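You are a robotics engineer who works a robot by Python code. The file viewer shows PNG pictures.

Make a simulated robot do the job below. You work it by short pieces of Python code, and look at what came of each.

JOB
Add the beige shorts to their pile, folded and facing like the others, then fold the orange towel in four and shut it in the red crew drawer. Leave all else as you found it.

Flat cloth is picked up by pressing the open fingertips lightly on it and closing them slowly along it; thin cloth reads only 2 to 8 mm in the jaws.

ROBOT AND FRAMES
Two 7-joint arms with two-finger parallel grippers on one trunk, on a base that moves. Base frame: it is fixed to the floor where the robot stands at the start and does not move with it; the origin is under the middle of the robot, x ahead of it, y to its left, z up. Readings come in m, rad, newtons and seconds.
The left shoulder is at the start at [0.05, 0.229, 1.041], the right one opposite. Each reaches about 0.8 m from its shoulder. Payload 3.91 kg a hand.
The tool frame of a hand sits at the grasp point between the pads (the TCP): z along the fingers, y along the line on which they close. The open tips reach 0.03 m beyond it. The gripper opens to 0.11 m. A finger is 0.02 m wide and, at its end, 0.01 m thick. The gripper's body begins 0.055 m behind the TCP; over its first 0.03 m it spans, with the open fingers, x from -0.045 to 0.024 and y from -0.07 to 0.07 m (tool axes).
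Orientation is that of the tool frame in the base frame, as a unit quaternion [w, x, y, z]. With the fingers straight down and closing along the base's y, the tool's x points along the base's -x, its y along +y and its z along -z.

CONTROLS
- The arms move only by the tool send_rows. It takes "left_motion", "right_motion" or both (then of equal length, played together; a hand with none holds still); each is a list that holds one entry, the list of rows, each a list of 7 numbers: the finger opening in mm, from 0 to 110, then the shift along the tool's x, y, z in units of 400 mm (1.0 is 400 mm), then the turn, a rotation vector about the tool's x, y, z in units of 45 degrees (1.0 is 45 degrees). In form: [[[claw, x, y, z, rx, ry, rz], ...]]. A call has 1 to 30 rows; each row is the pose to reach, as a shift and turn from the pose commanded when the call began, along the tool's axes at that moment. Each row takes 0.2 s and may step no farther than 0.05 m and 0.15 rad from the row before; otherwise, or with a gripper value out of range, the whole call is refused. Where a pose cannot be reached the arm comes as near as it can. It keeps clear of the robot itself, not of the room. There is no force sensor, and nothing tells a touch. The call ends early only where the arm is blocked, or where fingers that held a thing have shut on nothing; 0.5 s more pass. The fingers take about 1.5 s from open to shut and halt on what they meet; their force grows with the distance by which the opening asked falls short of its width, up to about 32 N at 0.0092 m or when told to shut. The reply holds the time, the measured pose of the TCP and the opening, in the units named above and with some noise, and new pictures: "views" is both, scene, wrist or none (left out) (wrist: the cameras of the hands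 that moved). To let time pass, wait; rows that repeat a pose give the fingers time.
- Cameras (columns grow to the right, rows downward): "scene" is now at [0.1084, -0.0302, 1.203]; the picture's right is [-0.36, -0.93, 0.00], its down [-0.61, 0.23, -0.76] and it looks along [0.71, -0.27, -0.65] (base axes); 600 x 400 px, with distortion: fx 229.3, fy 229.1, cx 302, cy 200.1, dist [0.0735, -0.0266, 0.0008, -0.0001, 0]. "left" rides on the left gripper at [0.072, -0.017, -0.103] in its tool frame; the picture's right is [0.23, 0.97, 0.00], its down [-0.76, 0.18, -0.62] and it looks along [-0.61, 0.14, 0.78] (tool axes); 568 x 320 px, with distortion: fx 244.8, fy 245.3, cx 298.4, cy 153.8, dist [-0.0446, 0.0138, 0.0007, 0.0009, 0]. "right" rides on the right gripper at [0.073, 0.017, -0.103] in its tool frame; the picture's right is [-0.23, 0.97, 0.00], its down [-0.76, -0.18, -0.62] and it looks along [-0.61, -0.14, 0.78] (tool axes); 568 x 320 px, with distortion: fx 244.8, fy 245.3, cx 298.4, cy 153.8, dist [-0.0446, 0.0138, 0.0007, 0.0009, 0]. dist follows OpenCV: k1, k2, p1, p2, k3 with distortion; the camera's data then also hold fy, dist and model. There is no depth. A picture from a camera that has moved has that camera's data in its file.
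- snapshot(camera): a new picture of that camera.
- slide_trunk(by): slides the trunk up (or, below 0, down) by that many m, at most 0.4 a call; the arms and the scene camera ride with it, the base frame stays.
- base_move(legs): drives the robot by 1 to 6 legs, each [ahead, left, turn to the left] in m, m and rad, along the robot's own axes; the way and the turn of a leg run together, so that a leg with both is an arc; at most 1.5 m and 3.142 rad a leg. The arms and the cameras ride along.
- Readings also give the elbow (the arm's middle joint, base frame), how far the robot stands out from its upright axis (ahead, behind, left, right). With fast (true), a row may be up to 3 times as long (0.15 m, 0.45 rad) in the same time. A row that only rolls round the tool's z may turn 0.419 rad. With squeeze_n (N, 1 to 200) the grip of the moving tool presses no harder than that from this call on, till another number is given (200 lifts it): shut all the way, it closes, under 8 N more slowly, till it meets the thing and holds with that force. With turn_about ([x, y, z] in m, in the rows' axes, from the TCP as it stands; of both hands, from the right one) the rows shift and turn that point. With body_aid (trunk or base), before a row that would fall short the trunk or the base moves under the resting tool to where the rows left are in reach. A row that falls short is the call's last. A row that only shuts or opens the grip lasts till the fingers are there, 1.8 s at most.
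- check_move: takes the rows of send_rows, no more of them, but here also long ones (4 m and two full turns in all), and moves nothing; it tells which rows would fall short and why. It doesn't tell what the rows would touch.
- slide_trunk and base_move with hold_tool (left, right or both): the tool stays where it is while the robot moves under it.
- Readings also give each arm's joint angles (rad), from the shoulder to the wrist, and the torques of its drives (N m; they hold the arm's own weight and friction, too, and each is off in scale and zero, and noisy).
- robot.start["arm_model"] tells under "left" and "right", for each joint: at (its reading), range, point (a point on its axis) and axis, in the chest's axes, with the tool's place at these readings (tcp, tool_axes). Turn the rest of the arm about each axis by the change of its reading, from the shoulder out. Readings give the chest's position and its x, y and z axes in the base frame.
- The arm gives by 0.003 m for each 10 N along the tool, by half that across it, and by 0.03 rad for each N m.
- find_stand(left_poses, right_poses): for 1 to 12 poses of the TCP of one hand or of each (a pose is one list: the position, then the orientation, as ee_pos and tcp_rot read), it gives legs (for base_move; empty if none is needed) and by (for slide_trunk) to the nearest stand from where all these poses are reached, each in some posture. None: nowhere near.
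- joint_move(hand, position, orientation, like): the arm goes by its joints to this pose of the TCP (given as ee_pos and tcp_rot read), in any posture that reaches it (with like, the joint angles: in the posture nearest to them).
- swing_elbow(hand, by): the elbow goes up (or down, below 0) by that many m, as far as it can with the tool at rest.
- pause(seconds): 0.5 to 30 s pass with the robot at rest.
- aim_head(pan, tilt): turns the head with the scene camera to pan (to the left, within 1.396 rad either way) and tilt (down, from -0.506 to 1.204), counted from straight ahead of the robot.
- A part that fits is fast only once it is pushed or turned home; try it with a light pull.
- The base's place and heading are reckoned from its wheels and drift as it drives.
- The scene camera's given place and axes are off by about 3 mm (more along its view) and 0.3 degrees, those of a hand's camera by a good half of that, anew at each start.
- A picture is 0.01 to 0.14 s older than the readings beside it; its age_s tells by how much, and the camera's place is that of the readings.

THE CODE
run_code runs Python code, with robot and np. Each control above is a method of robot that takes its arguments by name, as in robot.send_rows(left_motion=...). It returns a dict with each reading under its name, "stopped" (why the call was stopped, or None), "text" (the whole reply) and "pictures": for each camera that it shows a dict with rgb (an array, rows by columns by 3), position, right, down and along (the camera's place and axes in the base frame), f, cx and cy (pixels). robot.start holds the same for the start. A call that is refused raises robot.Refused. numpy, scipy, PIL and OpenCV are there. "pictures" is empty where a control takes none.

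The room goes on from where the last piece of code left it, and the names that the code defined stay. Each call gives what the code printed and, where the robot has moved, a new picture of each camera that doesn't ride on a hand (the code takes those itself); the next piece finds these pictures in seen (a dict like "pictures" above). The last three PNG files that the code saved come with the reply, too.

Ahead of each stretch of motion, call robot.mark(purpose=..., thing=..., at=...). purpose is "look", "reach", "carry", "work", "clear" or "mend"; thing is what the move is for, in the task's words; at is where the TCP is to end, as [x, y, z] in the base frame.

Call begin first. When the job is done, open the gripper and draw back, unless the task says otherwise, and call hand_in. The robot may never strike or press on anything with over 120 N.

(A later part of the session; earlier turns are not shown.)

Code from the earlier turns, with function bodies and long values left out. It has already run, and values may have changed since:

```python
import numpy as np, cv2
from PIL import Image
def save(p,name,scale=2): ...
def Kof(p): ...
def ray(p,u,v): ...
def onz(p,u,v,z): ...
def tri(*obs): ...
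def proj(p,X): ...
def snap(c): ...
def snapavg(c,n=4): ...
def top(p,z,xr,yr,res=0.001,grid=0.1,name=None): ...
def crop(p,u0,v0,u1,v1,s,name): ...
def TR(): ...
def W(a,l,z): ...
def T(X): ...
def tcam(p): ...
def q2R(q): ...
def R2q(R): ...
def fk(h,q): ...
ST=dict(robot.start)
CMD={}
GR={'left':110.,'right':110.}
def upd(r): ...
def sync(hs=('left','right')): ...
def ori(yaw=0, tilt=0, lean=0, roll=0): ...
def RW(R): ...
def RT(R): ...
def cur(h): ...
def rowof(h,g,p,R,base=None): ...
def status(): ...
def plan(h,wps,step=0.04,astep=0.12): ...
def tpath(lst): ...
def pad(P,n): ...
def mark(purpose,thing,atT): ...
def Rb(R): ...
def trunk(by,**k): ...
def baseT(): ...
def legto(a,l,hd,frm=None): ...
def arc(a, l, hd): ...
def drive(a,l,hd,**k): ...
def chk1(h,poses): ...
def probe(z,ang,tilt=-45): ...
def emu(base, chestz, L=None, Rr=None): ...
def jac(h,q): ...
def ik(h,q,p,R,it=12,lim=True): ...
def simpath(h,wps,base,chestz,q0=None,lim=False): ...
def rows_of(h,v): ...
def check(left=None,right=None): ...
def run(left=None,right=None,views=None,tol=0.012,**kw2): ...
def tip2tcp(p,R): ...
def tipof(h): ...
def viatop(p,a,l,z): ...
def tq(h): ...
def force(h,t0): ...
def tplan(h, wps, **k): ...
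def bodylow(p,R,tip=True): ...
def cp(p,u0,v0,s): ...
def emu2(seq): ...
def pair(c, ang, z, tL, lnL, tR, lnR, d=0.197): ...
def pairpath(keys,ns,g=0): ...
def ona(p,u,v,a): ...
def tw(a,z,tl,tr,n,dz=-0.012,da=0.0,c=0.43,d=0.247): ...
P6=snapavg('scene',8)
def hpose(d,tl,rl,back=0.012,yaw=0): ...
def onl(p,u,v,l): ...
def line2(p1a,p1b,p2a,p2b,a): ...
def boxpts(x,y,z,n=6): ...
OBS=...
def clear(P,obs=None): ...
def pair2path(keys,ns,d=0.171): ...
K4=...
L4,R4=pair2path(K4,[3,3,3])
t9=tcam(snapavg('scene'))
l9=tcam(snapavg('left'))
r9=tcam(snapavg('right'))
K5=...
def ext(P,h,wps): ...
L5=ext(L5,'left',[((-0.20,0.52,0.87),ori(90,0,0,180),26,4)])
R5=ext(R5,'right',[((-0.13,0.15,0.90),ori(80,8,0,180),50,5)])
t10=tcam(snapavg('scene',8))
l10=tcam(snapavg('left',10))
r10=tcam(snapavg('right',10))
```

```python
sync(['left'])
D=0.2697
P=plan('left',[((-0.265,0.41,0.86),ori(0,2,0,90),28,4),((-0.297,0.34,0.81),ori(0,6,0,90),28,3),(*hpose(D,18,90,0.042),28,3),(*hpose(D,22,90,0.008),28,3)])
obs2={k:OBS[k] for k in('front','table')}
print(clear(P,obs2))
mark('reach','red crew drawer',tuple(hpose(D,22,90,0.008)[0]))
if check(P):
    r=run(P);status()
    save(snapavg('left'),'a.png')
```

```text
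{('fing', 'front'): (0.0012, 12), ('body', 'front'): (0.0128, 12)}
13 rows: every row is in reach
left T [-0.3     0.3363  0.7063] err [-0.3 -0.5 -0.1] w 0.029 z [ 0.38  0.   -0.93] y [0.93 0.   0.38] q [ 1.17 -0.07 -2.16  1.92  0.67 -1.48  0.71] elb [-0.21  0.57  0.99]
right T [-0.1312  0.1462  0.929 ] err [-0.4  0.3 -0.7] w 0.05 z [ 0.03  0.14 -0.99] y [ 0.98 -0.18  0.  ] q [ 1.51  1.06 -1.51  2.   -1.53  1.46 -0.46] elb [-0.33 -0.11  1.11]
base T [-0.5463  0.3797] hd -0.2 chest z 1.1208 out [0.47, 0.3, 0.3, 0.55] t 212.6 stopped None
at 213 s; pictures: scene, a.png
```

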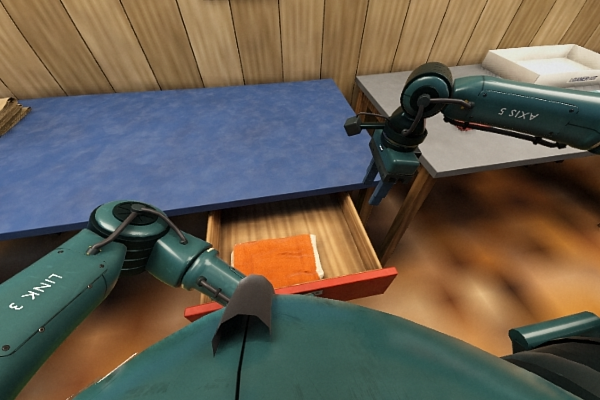

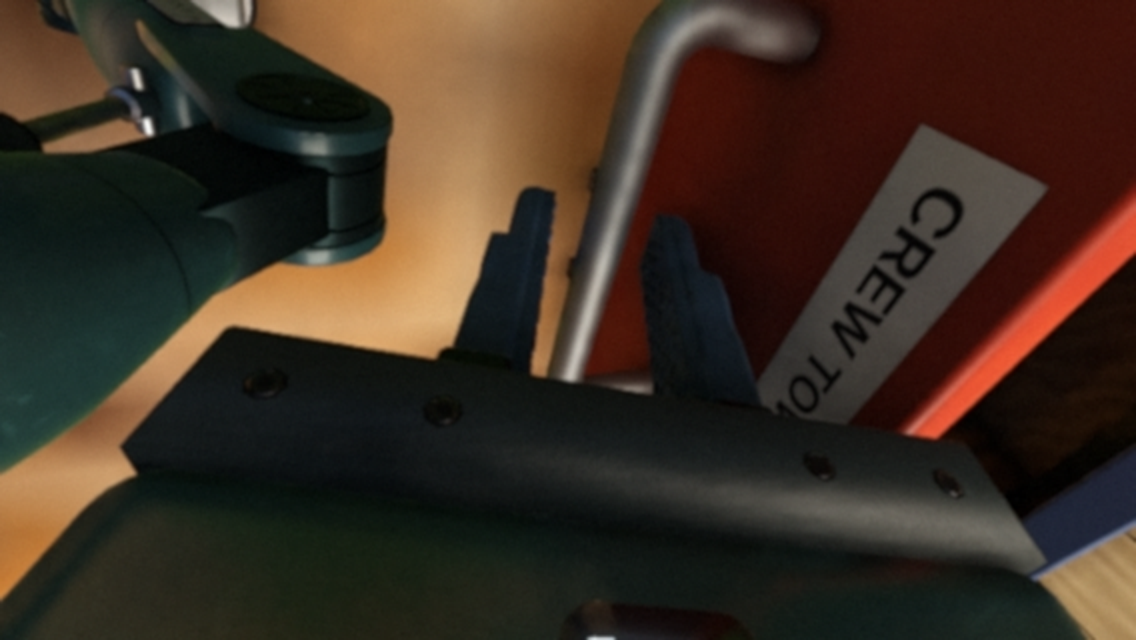

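```python
P=plan('left',[(None,None,0,1),(*hpose(0.255,25,90,0.008),0,2),(*hpose(0.14,48,90,0.008),0,7),(*hpose(0.03,63,90,0.008),0,7),(*hpose(-0.005,66,90,0.008),0,4)])
mark('work','red crew drawer',tuple(hpose(0,65,90,0.008)[0]))
if check(P):
    r=run(P,tol=0.016);status();a1=T(ST['left_ee_pos'])[0];tqa=tq('left')
    if not r['bad']:
        r=run(plan('left',[(*hpose(-0.016,66,90,0.008),0,3)]),tol=0.022);status();print('moved',T(ST['left_ee_pos'])[0]-a1,force('left',tqa))
l11=tcam(snapavg('left'));save(l11,'a.png');t11=tcam(snapavg('scene',8));crop(t11,180,170,380,260,7,'b.png')
```

```text
21 rows: every row is in reach
left T [-0.0371  0.3359  0.7001] err [-7.7  3.  -2.2] w 0.0115 z [ 0.91  0.01 -0.42] y [ 0.42 -0.    0.91] q [ 1.07 -0.07 -2.15  1.22 -0.01 -1.32  0.59] elb [-0.23  0.57  0.96]
right T [-0.1316  0.1466  0.9295] err [-0.9  0.8 -0.2] w 0.05 z [ 0.03  0.14 -0.99] y [ 0.98 -0.17  0.  ] q [ 1.51  1.06 -1.51  2.   -1.53  1.46 -0.46] elb [-0.33 -0.11  1.11]
base T [-0.5463  0.3797] hd -0.2 chest z 1.1211 out [0.54, 0.3, 0.3, 0.55] t 217.6 stopped None
left T [-0.0297  0.3352  0.6993] err [-11.4   2.4  -3. ] w 0.0119 z [ 0.91  0.   -0.42] y [0.42 0.   0.91] q [ 1.07 -0.07 -2.15  1.19 -0.01 -1.29  0.58] elb [-0.23  0.57  0.96]
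right T [-0.1321  0.1467  0.9296] err [-1.4  0.8 -0.1] w 0.05 z [ 0.03  0.14 -0.99] y [ 0.98 -0.17  0.  ] q [ 1.5   1.06 -1.51  2.   -1.53  1.46 -0.46] elb [-0.33 -0.11  1.11]
base T [-0.5452  0.38  ] hd -0.5 chest z 1.121 out [0.55, 0.3, 0.3, 0.55] t 218.5 stopped None
moved 0.007347936729458503 [-3.5318 -1.5384 -3.5816]
at 219 s; pictures: scene, a.png, b.png
```

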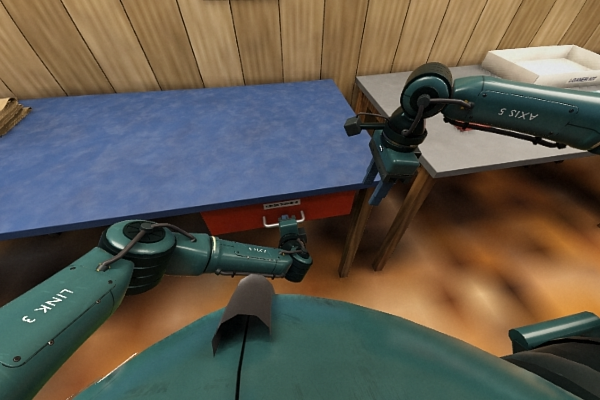

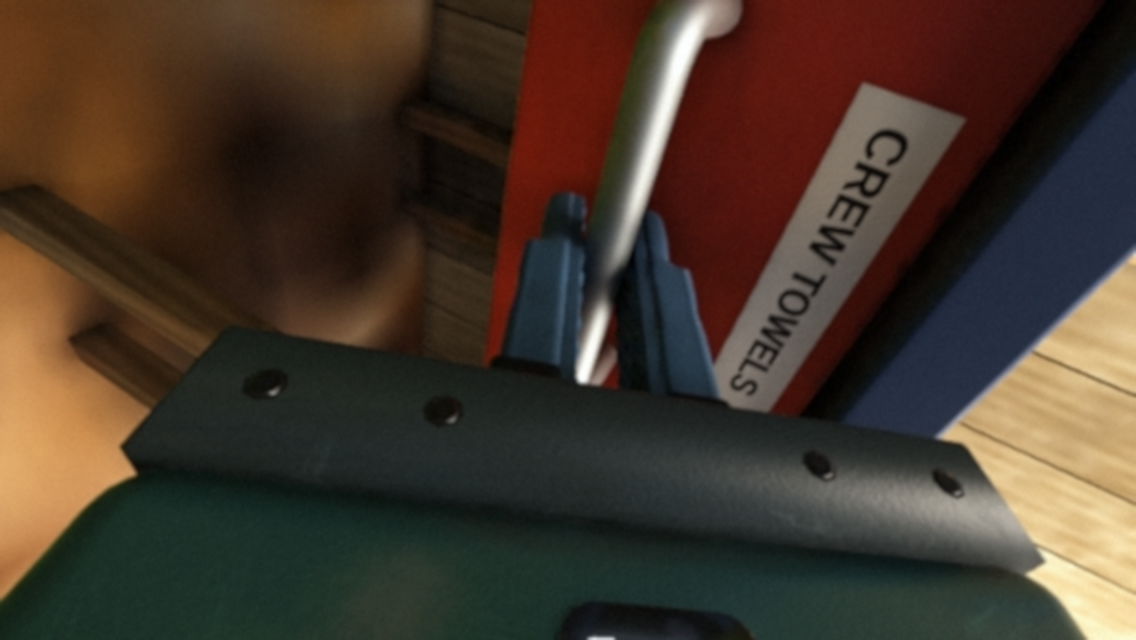

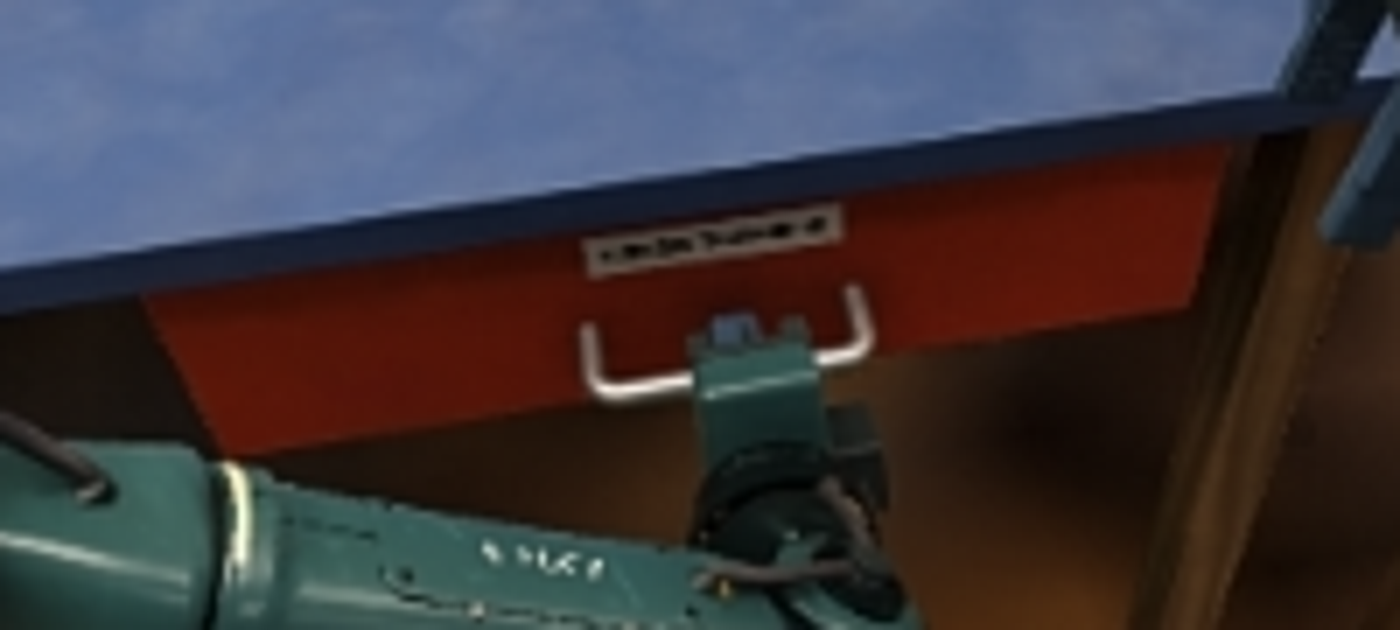

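```python
mark('clear','red crew drawer',(-0.20,0.62,0.88))
P=plan('left',[(*hpose(-0.004,66,90,0.008),0,1),(None,None,32,1),(*hpose(0,65,90,0.075),45,3),((-0.16,0.44,0.79),ori(0,50,0,100),80,4),((-0.20,0.66,0.88),ori(0,20,0,120),110,7)])
Q=plan('right',[(None,None,None,5),((-0.21,0.10,0.92),ori(80,8,0,180),110,8)])
if check(P,Q): r=run(P,Q)
status();t12=tcam(snapavg('scene',8))
ref=P6['rgb'].astype(float);cur_=t12['rgb'].astype(float)
Image.fromarray(np.vstack([ref[185:245,190:330],cur_[185:245,190:330]]).astype(np.uint8)).resize((1120,960),Image.BICUBIC).save('a.png')
mark('look','beige shorts and their pile',(-0.20,0.66,0.88))
r=upd(robot.aim_head(pan=0.35,tilt=0.4))
t13=tcam(snapavg('scene',8));save(t13,'b.png',3)
```

```text
16 rows: every row is in reach
left T [-0.2001  0.66    0.8807] err [-0.1 -0.   0.7] w 0.1099 z [ 0.34 -0.   -0.94] y [ 0.81 -0.5   0.29] q [ 1.85  1.37 -2.14  2.46  1.04 -1.2  -0.9 ] elb [-0.41  0.91  1.13]
right T [-0.2101  0.1004  0.9191] err [-0.1  0.4 -0.9] w 0.1099 z [ 0.03  0.14 -0.99] y [ 0.98 -0.18  0.  ] q [ 1.5   1.37 -1.55  2.27 -1.54  1.42 -0.5 ] elb [-0.42 -0.15  1.12]
base T [-0.5451  0.38  ] hd -0.5 chest z 1.1216 out [0.41, 0.3, 0.59, 0.59] t 222.6 stopped None
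at 224 s; pictures: scene, a.png, b.png
```

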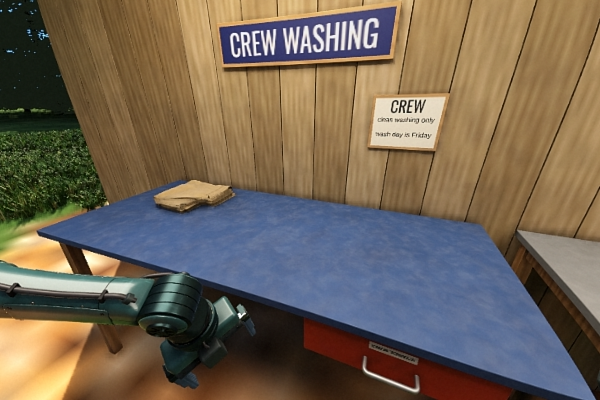

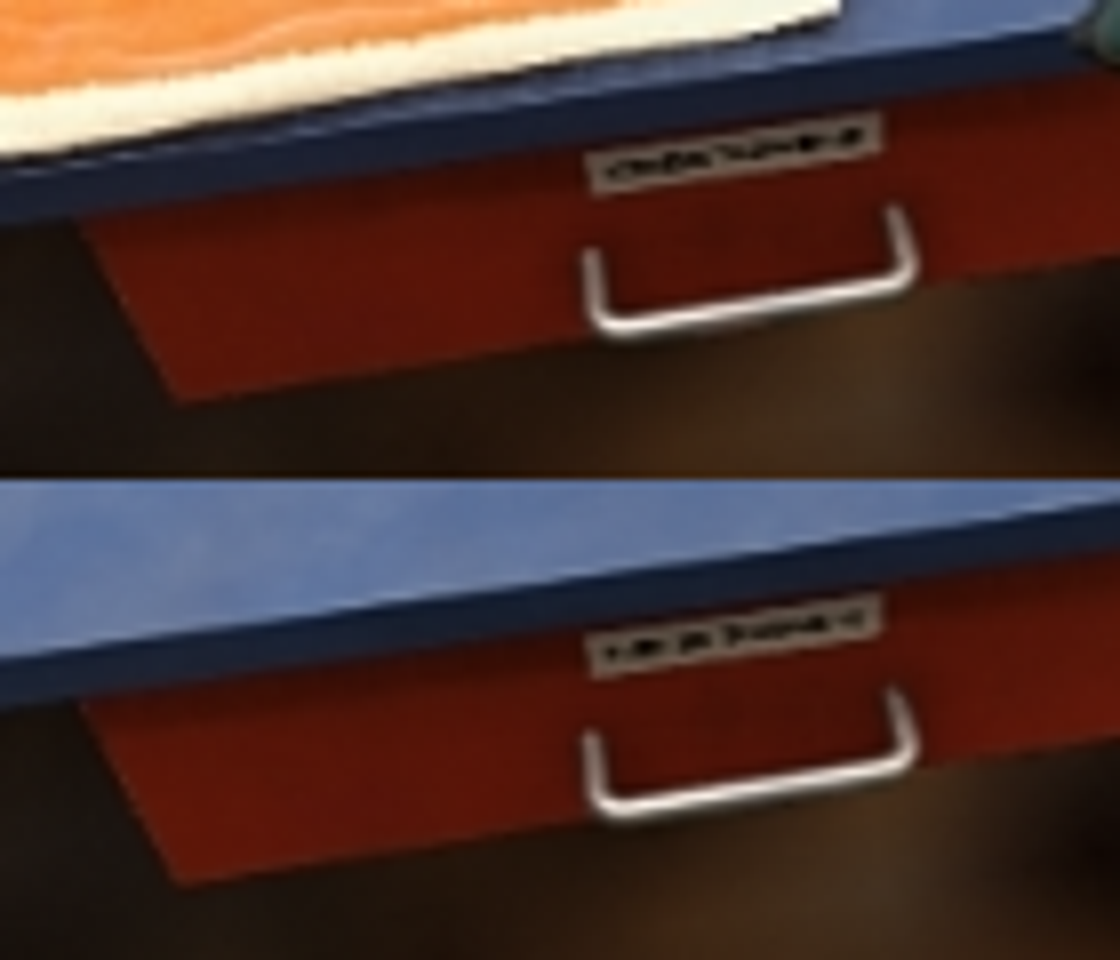

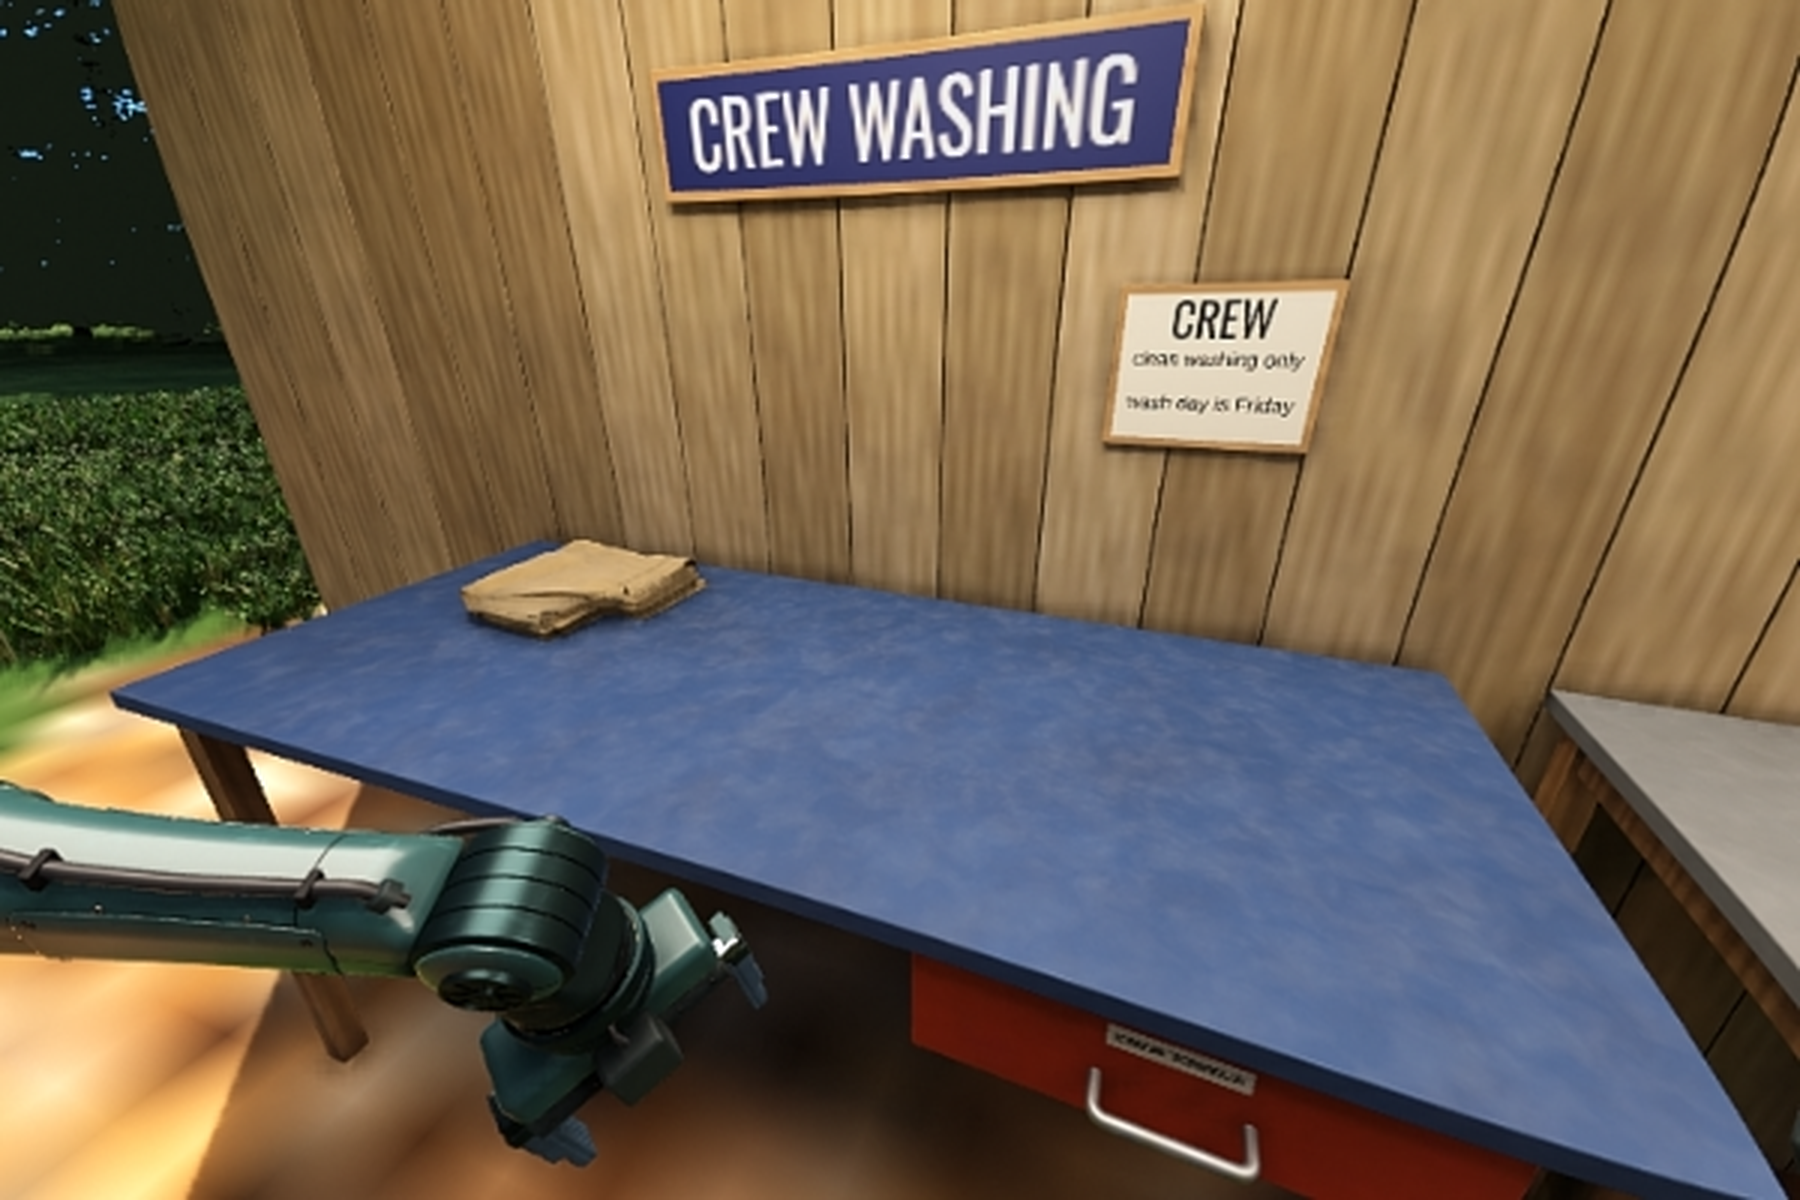

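Request:
hand_in()

```text
Handed in.
```

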